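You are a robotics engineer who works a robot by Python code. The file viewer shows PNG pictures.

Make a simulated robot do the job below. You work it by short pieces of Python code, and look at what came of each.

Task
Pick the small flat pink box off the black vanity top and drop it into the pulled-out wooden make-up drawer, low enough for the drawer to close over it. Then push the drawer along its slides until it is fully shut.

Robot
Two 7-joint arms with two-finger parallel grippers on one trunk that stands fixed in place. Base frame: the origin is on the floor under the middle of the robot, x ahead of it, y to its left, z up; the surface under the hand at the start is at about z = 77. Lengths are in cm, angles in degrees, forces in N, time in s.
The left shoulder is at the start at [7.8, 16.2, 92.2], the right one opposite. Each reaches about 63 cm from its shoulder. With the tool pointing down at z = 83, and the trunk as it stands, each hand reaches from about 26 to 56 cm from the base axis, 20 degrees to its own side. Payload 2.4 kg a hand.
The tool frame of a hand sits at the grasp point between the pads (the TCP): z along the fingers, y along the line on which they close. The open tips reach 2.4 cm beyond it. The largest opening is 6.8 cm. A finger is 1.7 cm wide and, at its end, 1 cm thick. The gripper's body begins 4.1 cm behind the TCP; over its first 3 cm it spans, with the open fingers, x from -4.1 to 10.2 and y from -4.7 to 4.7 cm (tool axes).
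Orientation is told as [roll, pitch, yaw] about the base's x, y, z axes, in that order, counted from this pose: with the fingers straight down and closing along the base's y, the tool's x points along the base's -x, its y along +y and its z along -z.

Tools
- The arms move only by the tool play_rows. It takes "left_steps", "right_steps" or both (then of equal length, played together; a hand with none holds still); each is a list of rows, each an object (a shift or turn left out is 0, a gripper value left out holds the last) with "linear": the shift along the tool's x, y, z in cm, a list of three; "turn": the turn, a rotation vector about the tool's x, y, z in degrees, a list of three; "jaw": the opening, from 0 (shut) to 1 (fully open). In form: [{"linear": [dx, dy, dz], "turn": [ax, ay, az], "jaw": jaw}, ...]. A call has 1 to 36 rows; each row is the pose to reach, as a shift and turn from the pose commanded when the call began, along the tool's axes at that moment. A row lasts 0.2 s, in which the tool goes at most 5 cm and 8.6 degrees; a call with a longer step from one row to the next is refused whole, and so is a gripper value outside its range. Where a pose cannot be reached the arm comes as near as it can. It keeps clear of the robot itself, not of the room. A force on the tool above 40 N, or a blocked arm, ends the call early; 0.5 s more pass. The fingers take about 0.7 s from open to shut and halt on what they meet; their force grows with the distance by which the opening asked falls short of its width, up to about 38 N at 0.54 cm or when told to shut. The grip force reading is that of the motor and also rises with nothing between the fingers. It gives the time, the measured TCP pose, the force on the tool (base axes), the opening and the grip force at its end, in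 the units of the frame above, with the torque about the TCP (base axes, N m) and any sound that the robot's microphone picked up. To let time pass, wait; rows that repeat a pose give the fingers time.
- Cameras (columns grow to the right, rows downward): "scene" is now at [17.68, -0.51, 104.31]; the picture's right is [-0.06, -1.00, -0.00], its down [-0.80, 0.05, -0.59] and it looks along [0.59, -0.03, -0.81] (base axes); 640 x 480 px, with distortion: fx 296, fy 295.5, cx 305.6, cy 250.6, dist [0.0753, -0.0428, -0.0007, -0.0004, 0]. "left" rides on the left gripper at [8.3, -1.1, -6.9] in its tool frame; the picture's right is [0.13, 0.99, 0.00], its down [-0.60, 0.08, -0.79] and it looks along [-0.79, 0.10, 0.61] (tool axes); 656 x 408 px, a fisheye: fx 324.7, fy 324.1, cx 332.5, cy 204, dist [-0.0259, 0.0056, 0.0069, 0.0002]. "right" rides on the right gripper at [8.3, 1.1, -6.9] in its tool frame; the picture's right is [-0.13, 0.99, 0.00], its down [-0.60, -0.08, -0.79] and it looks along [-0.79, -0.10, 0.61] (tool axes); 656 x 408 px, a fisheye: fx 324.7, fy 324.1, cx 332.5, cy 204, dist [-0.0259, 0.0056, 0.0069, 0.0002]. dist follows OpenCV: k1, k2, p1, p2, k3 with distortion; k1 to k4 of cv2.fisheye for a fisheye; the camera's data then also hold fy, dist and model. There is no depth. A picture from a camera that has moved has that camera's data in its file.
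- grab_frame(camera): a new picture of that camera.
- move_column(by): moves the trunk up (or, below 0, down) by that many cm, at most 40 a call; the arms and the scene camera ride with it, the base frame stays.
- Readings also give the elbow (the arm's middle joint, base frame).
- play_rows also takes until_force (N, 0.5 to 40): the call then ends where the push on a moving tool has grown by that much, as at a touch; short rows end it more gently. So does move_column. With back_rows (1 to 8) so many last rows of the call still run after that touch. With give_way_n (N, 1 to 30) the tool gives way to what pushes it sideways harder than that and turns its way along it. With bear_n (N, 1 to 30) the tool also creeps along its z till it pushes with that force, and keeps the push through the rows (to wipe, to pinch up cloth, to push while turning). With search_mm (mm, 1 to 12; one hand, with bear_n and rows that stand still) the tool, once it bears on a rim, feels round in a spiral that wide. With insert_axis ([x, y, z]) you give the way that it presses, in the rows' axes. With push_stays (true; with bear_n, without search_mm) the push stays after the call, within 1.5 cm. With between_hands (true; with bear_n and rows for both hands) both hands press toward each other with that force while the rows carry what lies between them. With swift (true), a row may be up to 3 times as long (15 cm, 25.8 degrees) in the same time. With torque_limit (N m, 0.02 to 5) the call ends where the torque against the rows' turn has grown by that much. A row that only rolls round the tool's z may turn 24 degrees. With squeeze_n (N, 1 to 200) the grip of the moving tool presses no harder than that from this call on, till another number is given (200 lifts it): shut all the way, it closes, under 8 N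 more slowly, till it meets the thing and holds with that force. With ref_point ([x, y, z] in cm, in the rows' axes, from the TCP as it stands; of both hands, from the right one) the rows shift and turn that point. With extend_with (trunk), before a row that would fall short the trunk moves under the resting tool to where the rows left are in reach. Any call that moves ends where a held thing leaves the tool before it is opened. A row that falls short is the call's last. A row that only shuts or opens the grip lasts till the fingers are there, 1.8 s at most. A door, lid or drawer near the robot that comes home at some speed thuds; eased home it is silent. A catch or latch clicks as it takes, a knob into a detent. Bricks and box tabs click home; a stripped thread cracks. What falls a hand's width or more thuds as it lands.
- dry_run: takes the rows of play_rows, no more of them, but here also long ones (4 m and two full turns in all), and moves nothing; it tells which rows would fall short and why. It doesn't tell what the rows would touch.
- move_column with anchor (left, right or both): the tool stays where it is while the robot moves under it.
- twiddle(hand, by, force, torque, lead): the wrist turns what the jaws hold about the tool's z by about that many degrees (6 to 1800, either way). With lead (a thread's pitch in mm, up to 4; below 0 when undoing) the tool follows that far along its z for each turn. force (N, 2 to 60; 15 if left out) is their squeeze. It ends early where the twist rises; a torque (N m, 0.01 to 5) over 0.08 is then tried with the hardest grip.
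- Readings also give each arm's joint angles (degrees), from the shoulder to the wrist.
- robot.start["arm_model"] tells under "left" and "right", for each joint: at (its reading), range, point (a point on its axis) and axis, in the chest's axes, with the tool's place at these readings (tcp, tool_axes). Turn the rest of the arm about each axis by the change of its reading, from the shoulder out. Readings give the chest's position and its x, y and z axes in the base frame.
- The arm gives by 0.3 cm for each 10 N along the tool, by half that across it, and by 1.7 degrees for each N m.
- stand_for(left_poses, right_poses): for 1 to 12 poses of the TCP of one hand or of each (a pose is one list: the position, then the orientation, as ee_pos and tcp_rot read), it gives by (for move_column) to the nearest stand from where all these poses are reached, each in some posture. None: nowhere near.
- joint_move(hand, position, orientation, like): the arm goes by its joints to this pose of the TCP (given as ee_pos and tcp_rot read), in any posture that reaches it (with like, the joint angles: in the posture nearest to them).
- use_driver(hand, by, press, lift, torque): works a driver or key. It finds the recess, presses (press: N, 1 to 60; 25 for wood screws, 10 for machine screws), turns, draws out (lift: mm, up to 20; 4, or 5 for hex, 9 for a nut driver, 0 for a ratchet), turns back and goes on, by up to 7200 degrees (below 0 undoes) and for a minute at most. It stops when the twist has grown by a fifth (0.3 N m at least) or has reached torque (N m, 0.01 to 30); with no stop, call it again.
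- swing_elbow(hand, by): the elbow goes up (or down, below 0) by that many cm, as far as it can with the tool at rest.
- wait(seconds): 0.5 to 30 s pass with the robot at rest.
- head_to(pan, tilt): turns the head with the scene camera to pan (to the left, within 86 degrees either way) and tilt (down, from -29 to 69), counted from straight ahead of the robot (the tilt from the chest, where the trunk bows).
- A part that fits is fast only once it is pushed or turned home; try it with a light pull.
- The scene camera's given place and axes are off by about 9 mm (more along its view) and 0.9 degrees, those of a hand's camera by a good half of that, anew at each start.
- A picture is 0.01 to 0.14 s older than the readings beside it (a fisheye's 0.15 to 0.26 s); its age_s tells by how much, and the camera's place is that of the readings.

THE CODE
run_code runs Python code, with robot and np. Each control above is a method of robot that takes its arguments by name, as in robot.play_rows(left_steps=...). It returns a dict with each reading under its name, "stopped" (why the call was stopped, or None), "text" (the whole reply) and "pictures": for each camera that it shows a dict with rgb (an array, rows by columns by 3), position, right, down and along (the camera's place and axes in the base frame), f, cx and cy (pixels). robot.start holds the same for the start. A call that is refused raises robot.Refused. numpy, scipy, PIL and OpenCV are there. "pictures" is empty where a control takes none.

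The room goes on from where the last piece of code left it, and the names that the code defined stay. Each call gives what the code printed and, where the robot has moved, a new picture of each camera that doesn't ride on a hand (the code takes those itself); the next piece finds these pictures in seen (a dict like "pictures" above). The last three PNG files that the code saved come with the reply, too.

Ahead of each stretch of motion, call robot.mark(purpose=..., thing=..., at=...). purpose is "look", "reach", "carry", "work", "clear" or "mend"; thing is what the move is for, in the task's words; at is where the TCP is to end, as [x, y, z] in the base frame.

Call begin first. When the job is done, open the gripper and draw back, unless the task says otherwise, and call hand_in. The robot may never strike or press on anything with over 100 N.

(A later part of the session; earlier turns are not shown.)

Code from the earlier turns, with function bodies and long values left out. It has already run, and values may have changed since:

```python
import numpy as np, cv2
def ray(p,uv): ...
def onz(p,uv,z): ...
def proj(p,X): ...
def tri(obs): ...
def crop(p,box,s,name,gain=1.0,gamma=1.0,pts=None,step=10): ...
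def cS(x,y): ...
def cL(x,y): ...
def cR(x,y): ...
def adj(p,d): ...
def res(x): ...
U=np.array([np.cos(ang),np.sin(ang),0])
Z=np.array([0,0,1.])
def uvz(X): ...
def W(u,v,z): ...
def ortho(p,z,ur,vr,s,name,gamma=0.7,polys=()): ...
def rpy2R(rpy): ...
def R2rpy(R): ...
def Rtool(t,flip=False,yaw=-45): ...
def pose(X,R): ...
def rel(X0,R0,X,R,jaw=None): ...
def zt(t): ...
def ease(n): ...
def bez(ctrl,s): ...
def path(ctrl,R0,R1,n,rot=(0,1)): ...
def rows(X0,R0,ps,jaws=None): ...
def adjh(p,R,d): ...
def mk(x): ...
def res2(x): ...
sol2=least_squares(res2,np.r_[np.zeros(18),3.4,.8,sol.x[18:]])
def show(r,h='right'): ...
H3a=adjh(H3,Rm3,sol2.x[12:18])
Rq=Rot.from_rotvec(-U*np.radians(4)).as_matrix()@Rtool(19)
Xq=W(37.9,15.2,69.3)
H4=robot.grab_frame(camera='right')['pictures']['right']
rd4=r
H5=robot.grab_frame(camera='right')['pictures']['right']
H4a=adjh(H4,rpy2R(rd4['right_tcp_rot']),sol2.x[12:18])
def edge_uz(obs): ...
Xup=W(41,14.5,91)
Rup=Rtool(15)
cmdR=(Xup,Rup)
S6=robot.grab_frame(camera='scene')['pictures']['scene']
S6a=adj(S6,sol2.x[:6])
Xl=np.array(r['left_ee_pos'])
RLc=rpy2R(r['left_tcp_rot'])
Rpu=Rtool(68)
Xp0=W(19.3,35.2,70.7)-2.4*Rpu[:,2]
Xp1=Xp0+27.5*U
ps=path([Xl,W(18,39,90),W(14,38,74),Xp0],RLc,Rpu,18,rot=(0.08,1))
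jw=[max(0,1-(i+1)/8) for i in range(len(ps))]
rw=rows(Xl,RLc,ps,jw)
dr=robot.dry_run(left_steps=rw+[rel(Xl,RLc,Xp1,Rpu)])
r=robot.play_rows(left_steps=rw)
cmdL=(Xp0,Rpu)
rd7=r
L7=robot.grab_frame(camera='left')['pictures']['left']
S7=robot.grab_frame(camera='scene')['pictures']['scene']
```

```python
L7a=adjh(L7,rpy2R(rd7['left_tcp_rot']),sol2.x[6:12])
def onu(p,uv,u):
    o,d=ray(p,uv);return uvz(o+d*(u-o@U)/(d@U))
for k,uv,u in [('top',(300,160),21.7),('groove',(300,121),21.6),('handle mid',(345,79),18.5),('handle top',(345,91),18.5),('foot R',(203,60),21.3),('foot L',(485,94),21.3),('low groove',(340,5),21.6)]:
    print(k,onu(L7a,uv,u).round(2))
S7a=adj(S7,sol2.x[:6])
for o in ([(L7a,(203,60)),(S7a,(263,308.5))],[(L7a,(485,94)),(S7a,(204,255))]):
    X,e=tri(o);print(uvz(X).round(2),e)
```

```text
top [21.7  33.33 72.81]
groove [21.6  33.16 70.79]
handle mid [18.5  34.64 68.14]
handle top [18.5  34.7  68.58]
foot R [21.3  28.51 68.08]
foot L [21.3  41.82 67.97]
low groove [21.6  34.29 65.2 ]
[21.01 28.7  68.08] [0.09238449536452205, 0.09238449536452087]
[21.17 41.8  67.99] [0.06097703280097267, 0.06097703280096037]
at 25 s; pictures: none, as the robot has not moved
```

```python
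p0=uvz(Xp0);ps=[]
for e in ease(20):
    u=p0[0]+e*(39.5-p0[0]);k=min(1,(u-p0[0])/1.6)
    ps.append((W(u,35.2,p0[2]-0.9*k),Rpu))
rw=rows(*cmdL,ps)
dr=robot.dry_run(left_steps=rw+[rel(*cmdL,ps[-1][0]+5.5*U,Rpu)]);print(dr['text']);assert 'every row' in dr['text']
robot.mark(purpose='work',thing='wooden make-up drawer',at=[float(a) for a in W(43.1,35.2,p0[2]-0.9)])
r=robot.play_rows(left_steps=rw);show(r,'left');cmdL=ps[-1];print(r['text']);rd8=r
L8=robot.grab_frame(camera='left')['pictures']['left']
crop(L8,(0,0,656,408),2,'a.png',gamma=0.6,step=50)
S8=robot.grab_frame(camera='scene')['pictures']['scene']
crop(S8,(180,70,580,350),3,'b.png',gamma=0.6,step=20)
```

```text
max step 1.75 0.0 rows 20
every row is in reach
t 29.4 stopped None uvz [39.32 35.27 70.74] [0.1, -67.8, -44.7] F [-0.6, 2.4, -0.2] open 0.01 29.2 [88.9, 26.7, -103.9, 84.5, -7.3, -15.8, 91.3]
time_s: 29.4
left_ee_pos: [52.74, -2.86, 70.74]
left_tcp_rot: [0.1, -67.8, -44.7]
left_wrist_force: [-0.6, 2.4, -0.2]
left_ft_torque: [0.01, -0.02, 0.0]
left_opening: 0.01
left_gripper_force: 29.2
left_joint angles: [88.9, 26.7, -103.9, 84.5, -7.3, -15.8, 91.3]
left_elbow: [29.33, 24.91, 86.08]
right_ee_pos: [39.05, -18.65, 91.03]
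right_tcp_rot: [-0.1, -15.1, -44.8]
right_wrist_force: [0.7, -0.6, 0.2]
right_ft_torque: [-0.02, 0.01, 0.01]
right_opening: 6.81
right_gripper_force: 0.1
right_joint angles: [143.9, 48.9, -104.8, 107.6, -75.8, 100.5, -80.4]
right_elbow: [21.93, -32.57, 102.74]
left joints allow a turn about the tool's z of: [340.0, -220.0]
trunk travel left (down, up): [-13.9, 71.0]
chest position: [6.32, 0.01, 92.68]
chest axes: [[0.97, 0.0001, -0.2431], [0.0, 1.0, 0.0004], [0.2431, -0.0004, 0.97]]
head pan, tilt: [-3.2, 53.4]
at 29 s; pictures: scene, a.png, b.png
```

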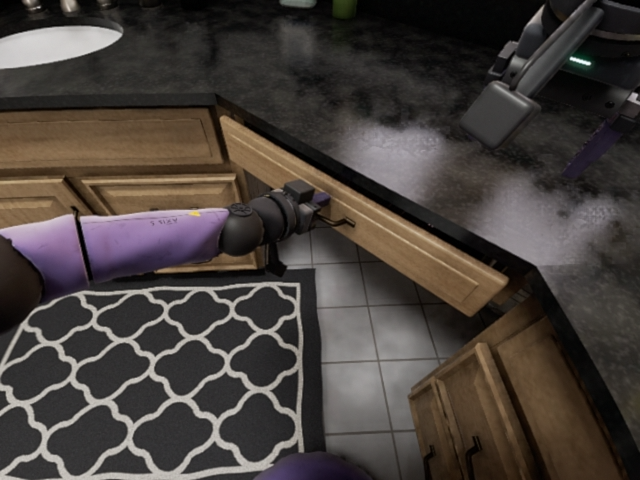

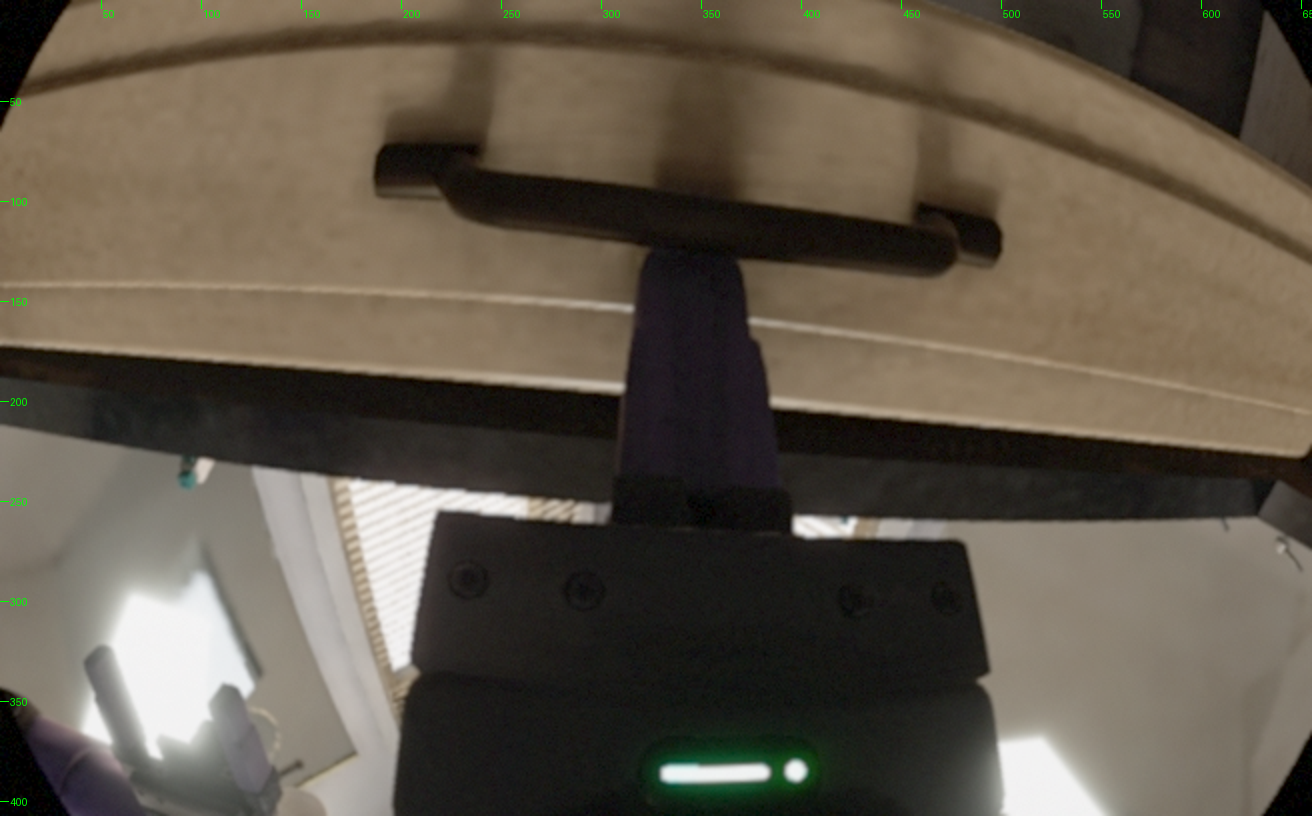

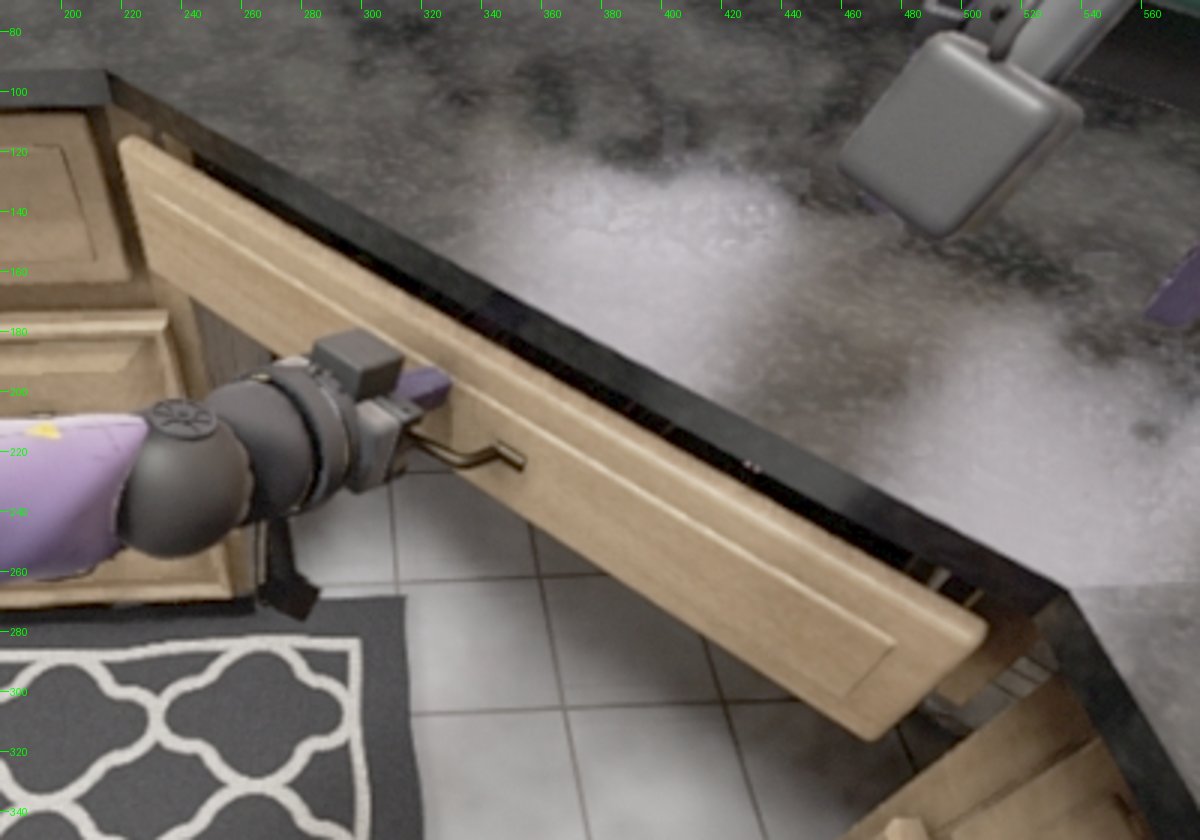

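```python
X0=cmdL[0]
ps=[(X0+d*U,Rpu) for d in np.r_[np.arange(0.45,2.3,0.45),np.arange(2.55,5.6,0.3)]]
rw=rows(*cmdL,ps)
robot.mark(purpose='work',thing='wooden make-up drawer',at=[float(a) for a in X0+3.6*U])
r=robot.play_rows(left_steps=rw,until_force=9);show(r,'left');print(r['text']);rd9=r
L9=robot.grab_frame(camera='left')['pictures']['left']
crop(L9,(0,0,656,408),2,'a.png',gamma=0.5,step=50)
S9=robot.grab_frame(camera='scene')['pictures']['scene']
crop(S9,(180,70,580,350),3,'b.png',gamma=0.6,step=20)
H9=robot.grab_frame(camera='right')['pictures']['right']
crop(H9,(0,0,656,408),2,'c.png',gamma=0.6,step=50)
```

```text
max step 0.45 0.0 rows 16
t 32.3 stopped stopped in row 12 (left hand): the force on the tool changed by as much as was asked; the commanded pose now lies on the row's line, as far along as the tool got uvz [43.01 35.15 70.81] [0.0, -67.8, -44.7] F [-3.2, 3.4, 1.0] open 0.01 29.2 [89.5, 17.6, -104.2, 71.4, -4.4, -11.3, 91.2]
time_s: 32.3
left_ee_pos: [55.27, -5.56, 70.81]
left_tcp_rot: [0.0, -67.8, -44.7]
left_wrist_force: [-3.2, 3.4, 1.0]
left_ft_torque: [0.03, -0.01, 0.03]
left_opening: 0.01
left_gripper_force: 29.2
left_joint angles: [89.5, 17.6, -104.2, 71.4, -4.4, -11.3, 91.2]
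left_elbow: [30.4, 20.95, 85.53]
right_ee_pos: [39.05, -18.67, 91.03]
right_tcp_rot: [-0.1, -15.1, -44.8]
right_wrist_force: [-0.1, 0.2, -0.1]
right_ft_torque: [0.01, -0.02, 0.0]
right_opening: 6.81
right_gripper_force: 0.0
right_joint angles: [143.9, 48.9, -104.8, 107.5, -75.9, 100.5, -80.5]
right_elbow: [21.93, -32.57, 102.74]
left joints allow a turn about the tool's z of: [350.0, -230.0]
trunk travel left (down, up): [-13.9, 71.0]
chest position: [6.3, 0.02, 92.68]
chest axes: [[0.9701, -0.0001, -0.2427], [0.0002, 1.0, 0.0003], [0.2427, -0.0003, 0.9701]]
head pan, tilt: [-3.2, 53.4]
heard: thud
stopped in row 12 (left hand): the force on the tool changed by as much as was asked; the commanded pose now lies on the row's line, as far along as the tool got
at 32 s; pictures: scene, a.png, b.png, c.png
```

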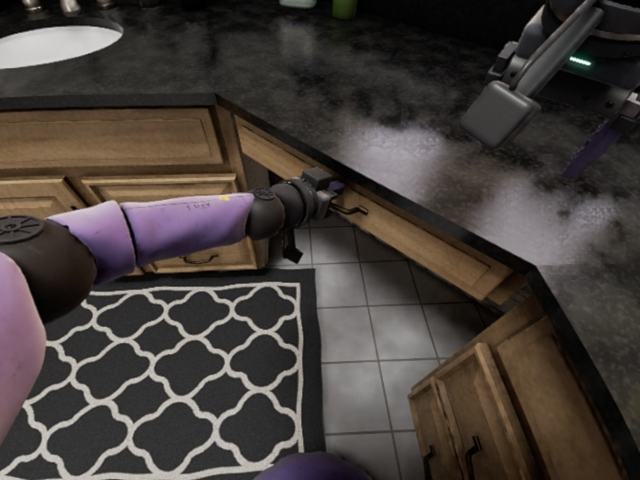

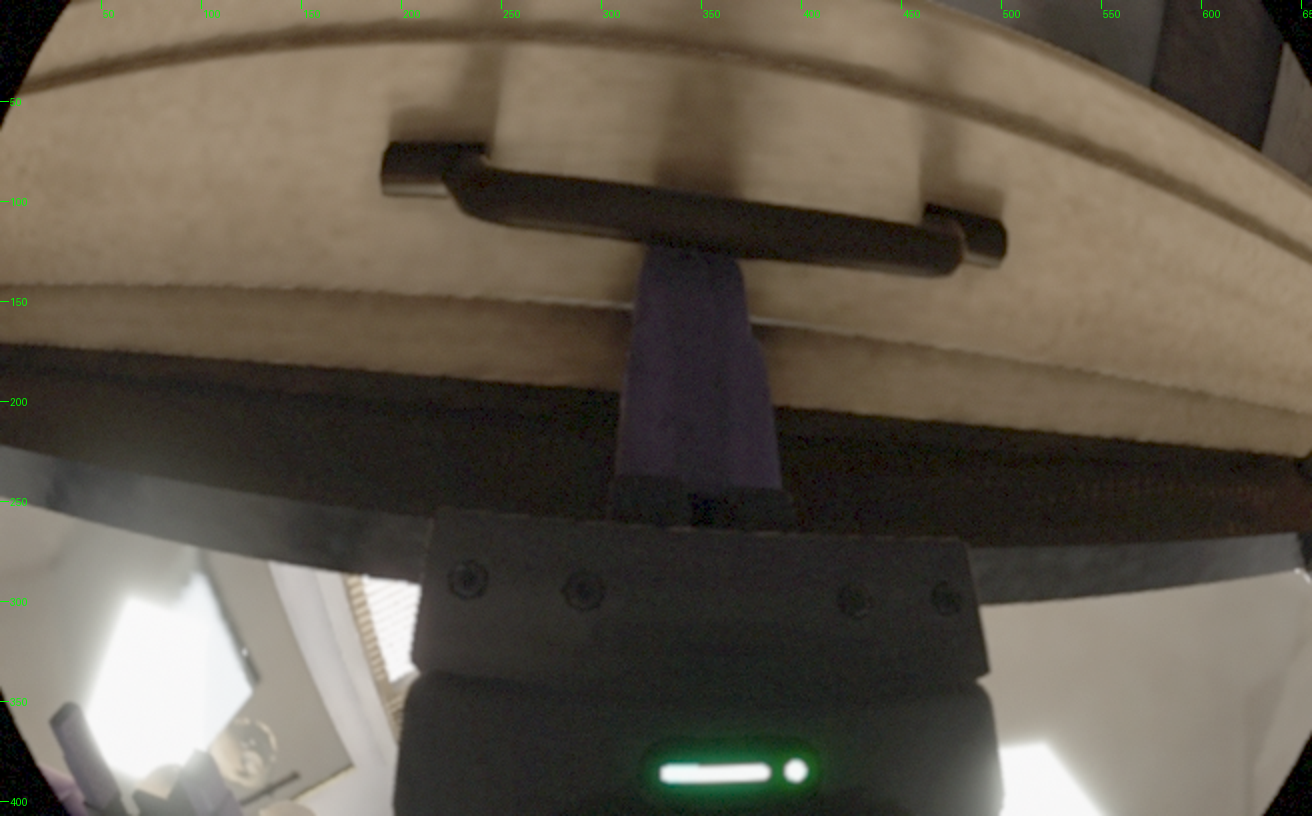

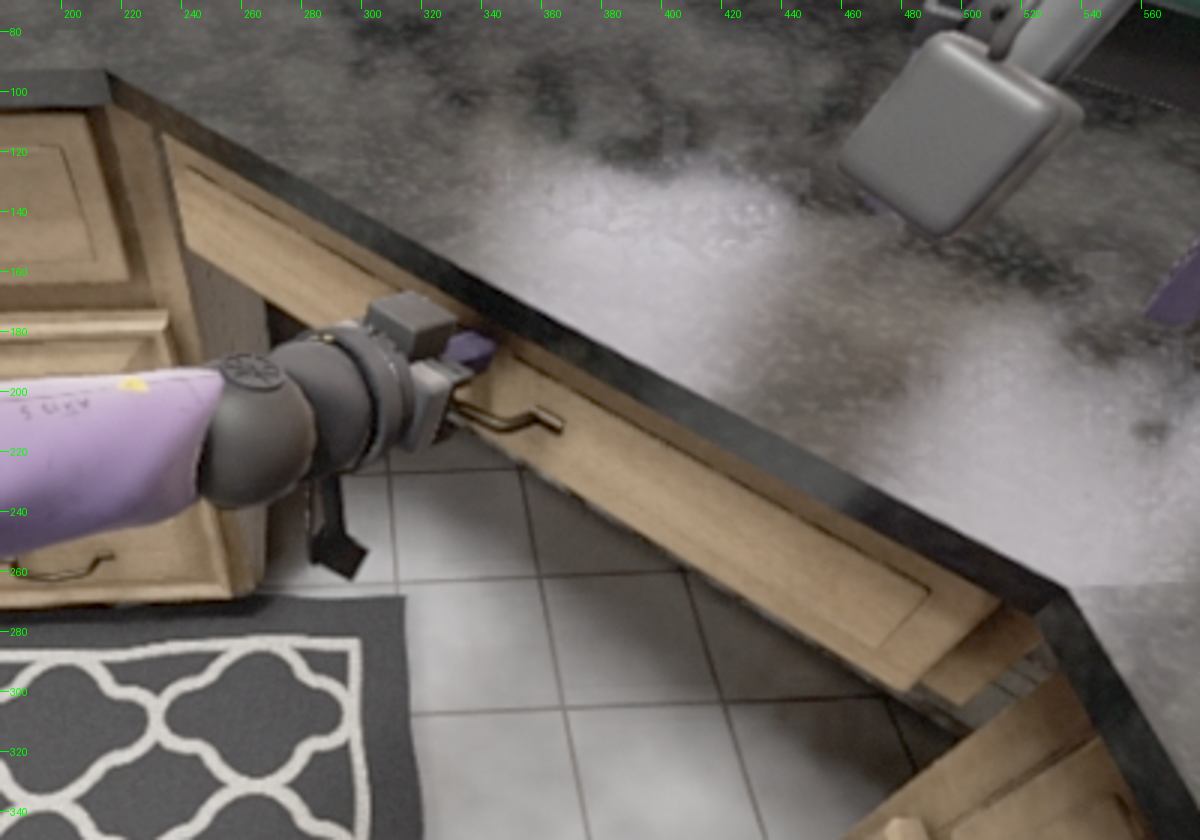

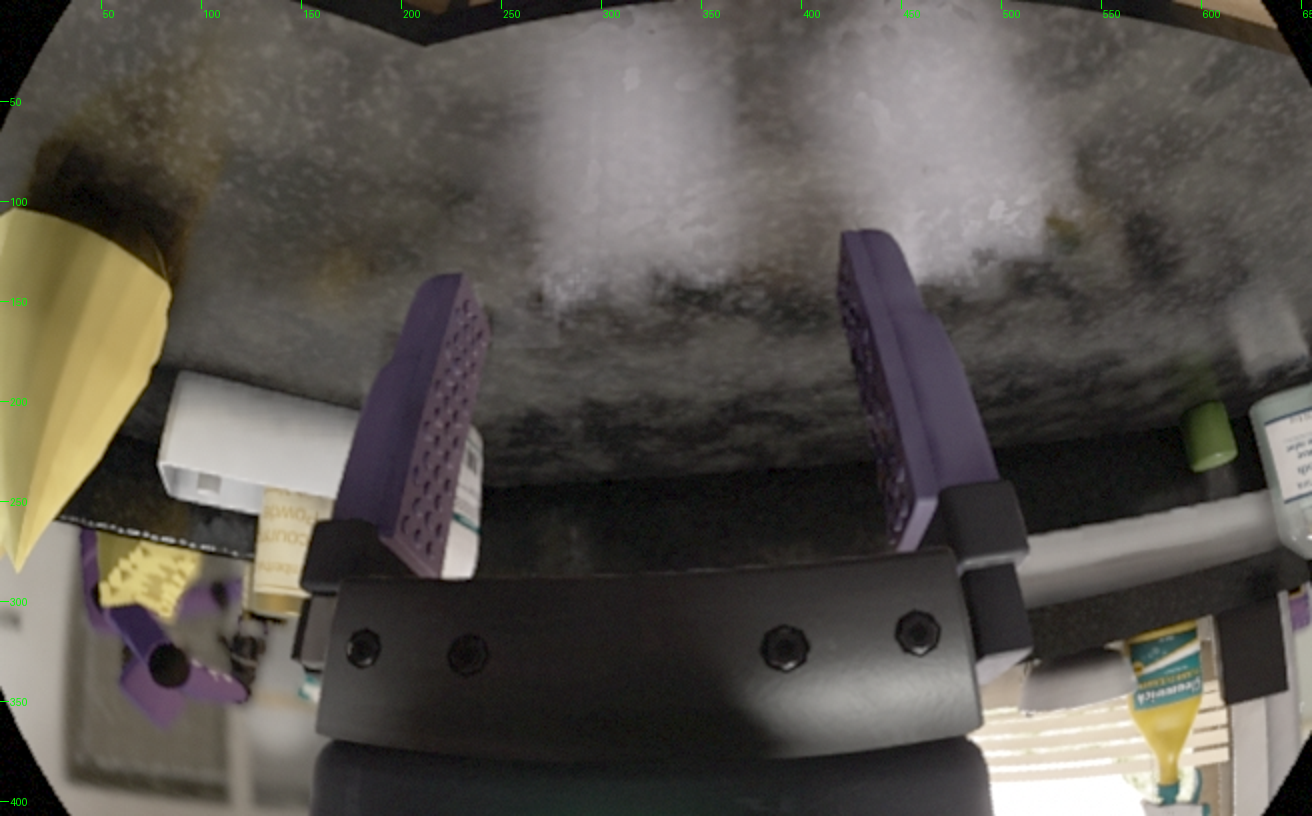

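```python
Xc=W(43.15,35.2,uvz(X0)[2]);Xe=W(26,38,76)
ps=path([Xc,Xc-8*U+1.5*Z,Xe],Rpu,Rtool(58),9,rot=(0.3,1))
jw=[float(np.clip((43.15-uvz(X)[0]-1.5)/6,0,1)) for X,R in ps]
rw=rows(Xc,Rpu,ps,jw)
dr=robot.dry_run(left_steps=rw);print(dr['text']);assert 'every row' in dr['text']
robot.mark(purpose='clear',thing='wooden make-up drawer',at=[float(a) for a in Xe])
r=robot.play_rows(left_steps=rw);show(r,'left');print(r['text'][-200:])
L10=robot.grab_frame(camera='left')['pictures']['left'];S10=robot.grab_frame(camera='scene')['pictures']['scene']
crop(L10,(0,0,656,408),2,'a.png',gamma=0.5,step=50)
crop(S10,(180,70,580,350),3,'b.png',gamma=0.6,step=20)
g=lambda p:cv2.cvtColor(p['rgb'],cv2.COLOR_RGB2GRAY).astype(np.float32)
for nme,(x0,y0,x1,y1) in {'drawer end':(455,262,505,305),'handle':(352,196,380,220),'fixed door':(440,325,510,390)}.items():
    w=cv2.createHanningWindow((x1-x0,y1-y0),cv2.CV_32F)
    print(nme,cv2.phaseCorrelate(g(S9)[y0:y1,x0:x1].copy(),g(S10)[y0:y1,x0:x1].copy(),w))
```

```text
max step 3.17 2.48 rows 9
every row is in reach
t 34.4 stopped None uvz [25.7  37.99 76.09] [-0.3, -58.3, -44.7] F [0.3, -0.7, -0.3] open 6.82 0.0 [122.1, 54.5, -131.1, 119.1, 15.6, -14.9, 79.4]
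-220.0]
trunk travel left (down, up): [-13.9, 71.0]
chest position: [6.29, 0.06, 92.68]
chest axes: [[0.9701, 0.0, -0.2427], [0.0, 1.0, -0.0001], [0.2427, 0.0001, 0.9701]]
head pan, tilt: [-3.2, 53.4]
drawer end ((0.07925454042208457, 0.45266382372167513), 0.9797550294664171)
handle ((0.11402734917147406, 0.09692628780677737), 0.9145269374052684)
fixed door ((0.309383709971641, 0.0934893707770712), 0.9088731235192146)
at 34 s; pictures: scene, a.png, b.png
```

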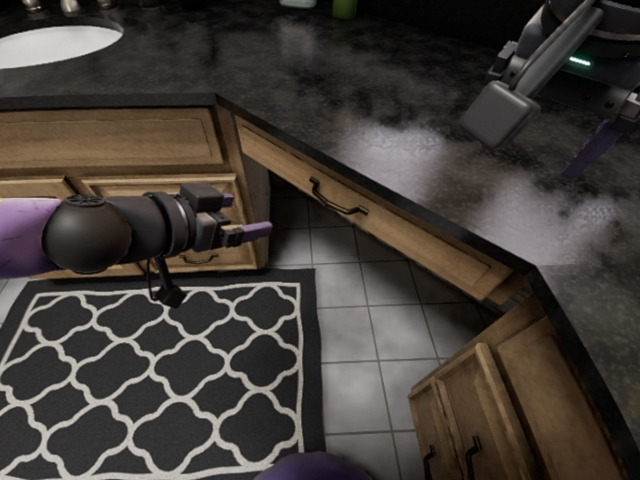

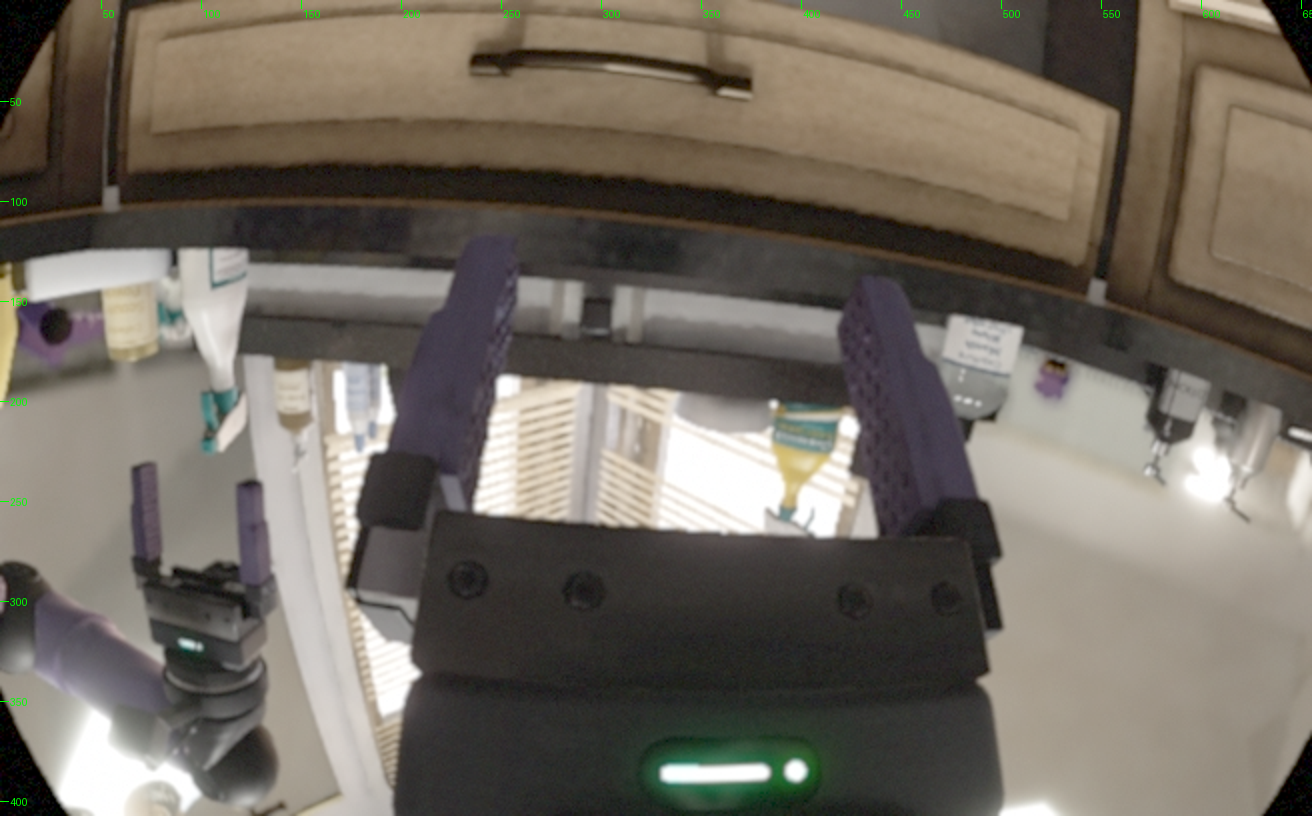

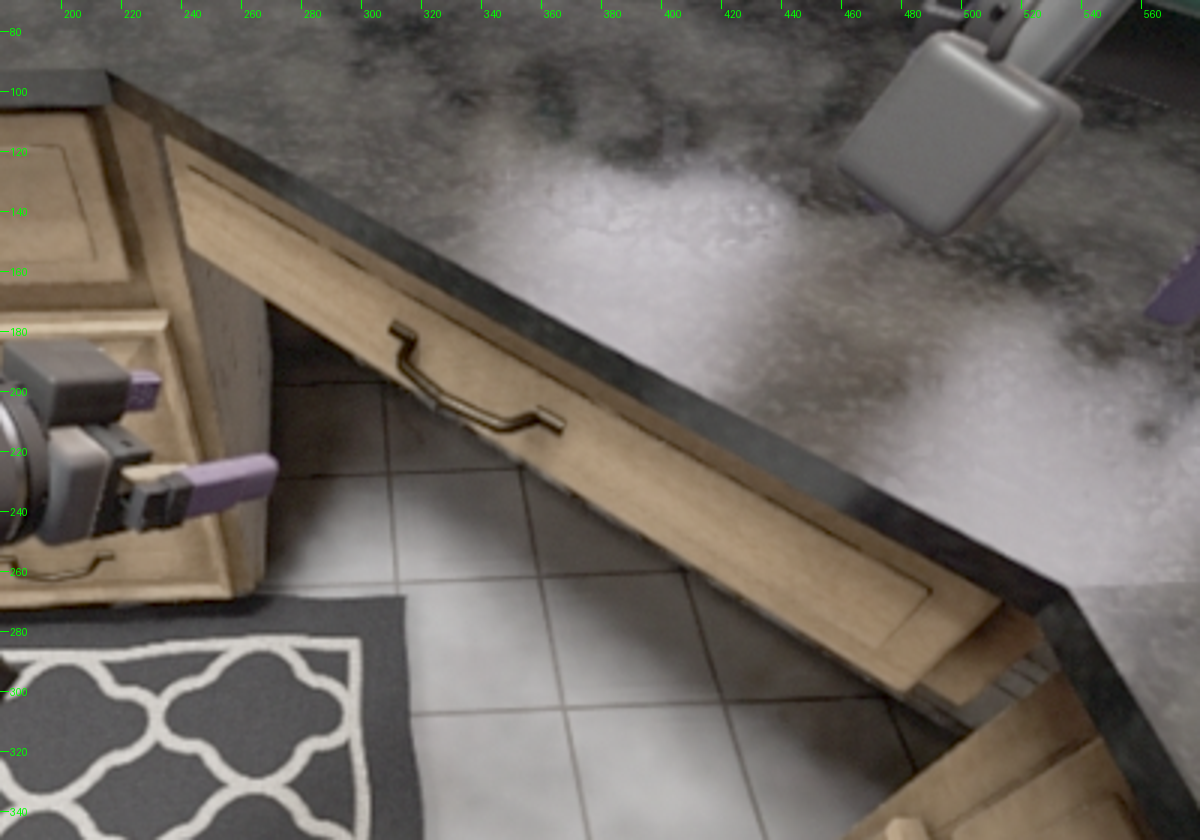

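Request:
hand_in()

```text
Handed in.
```

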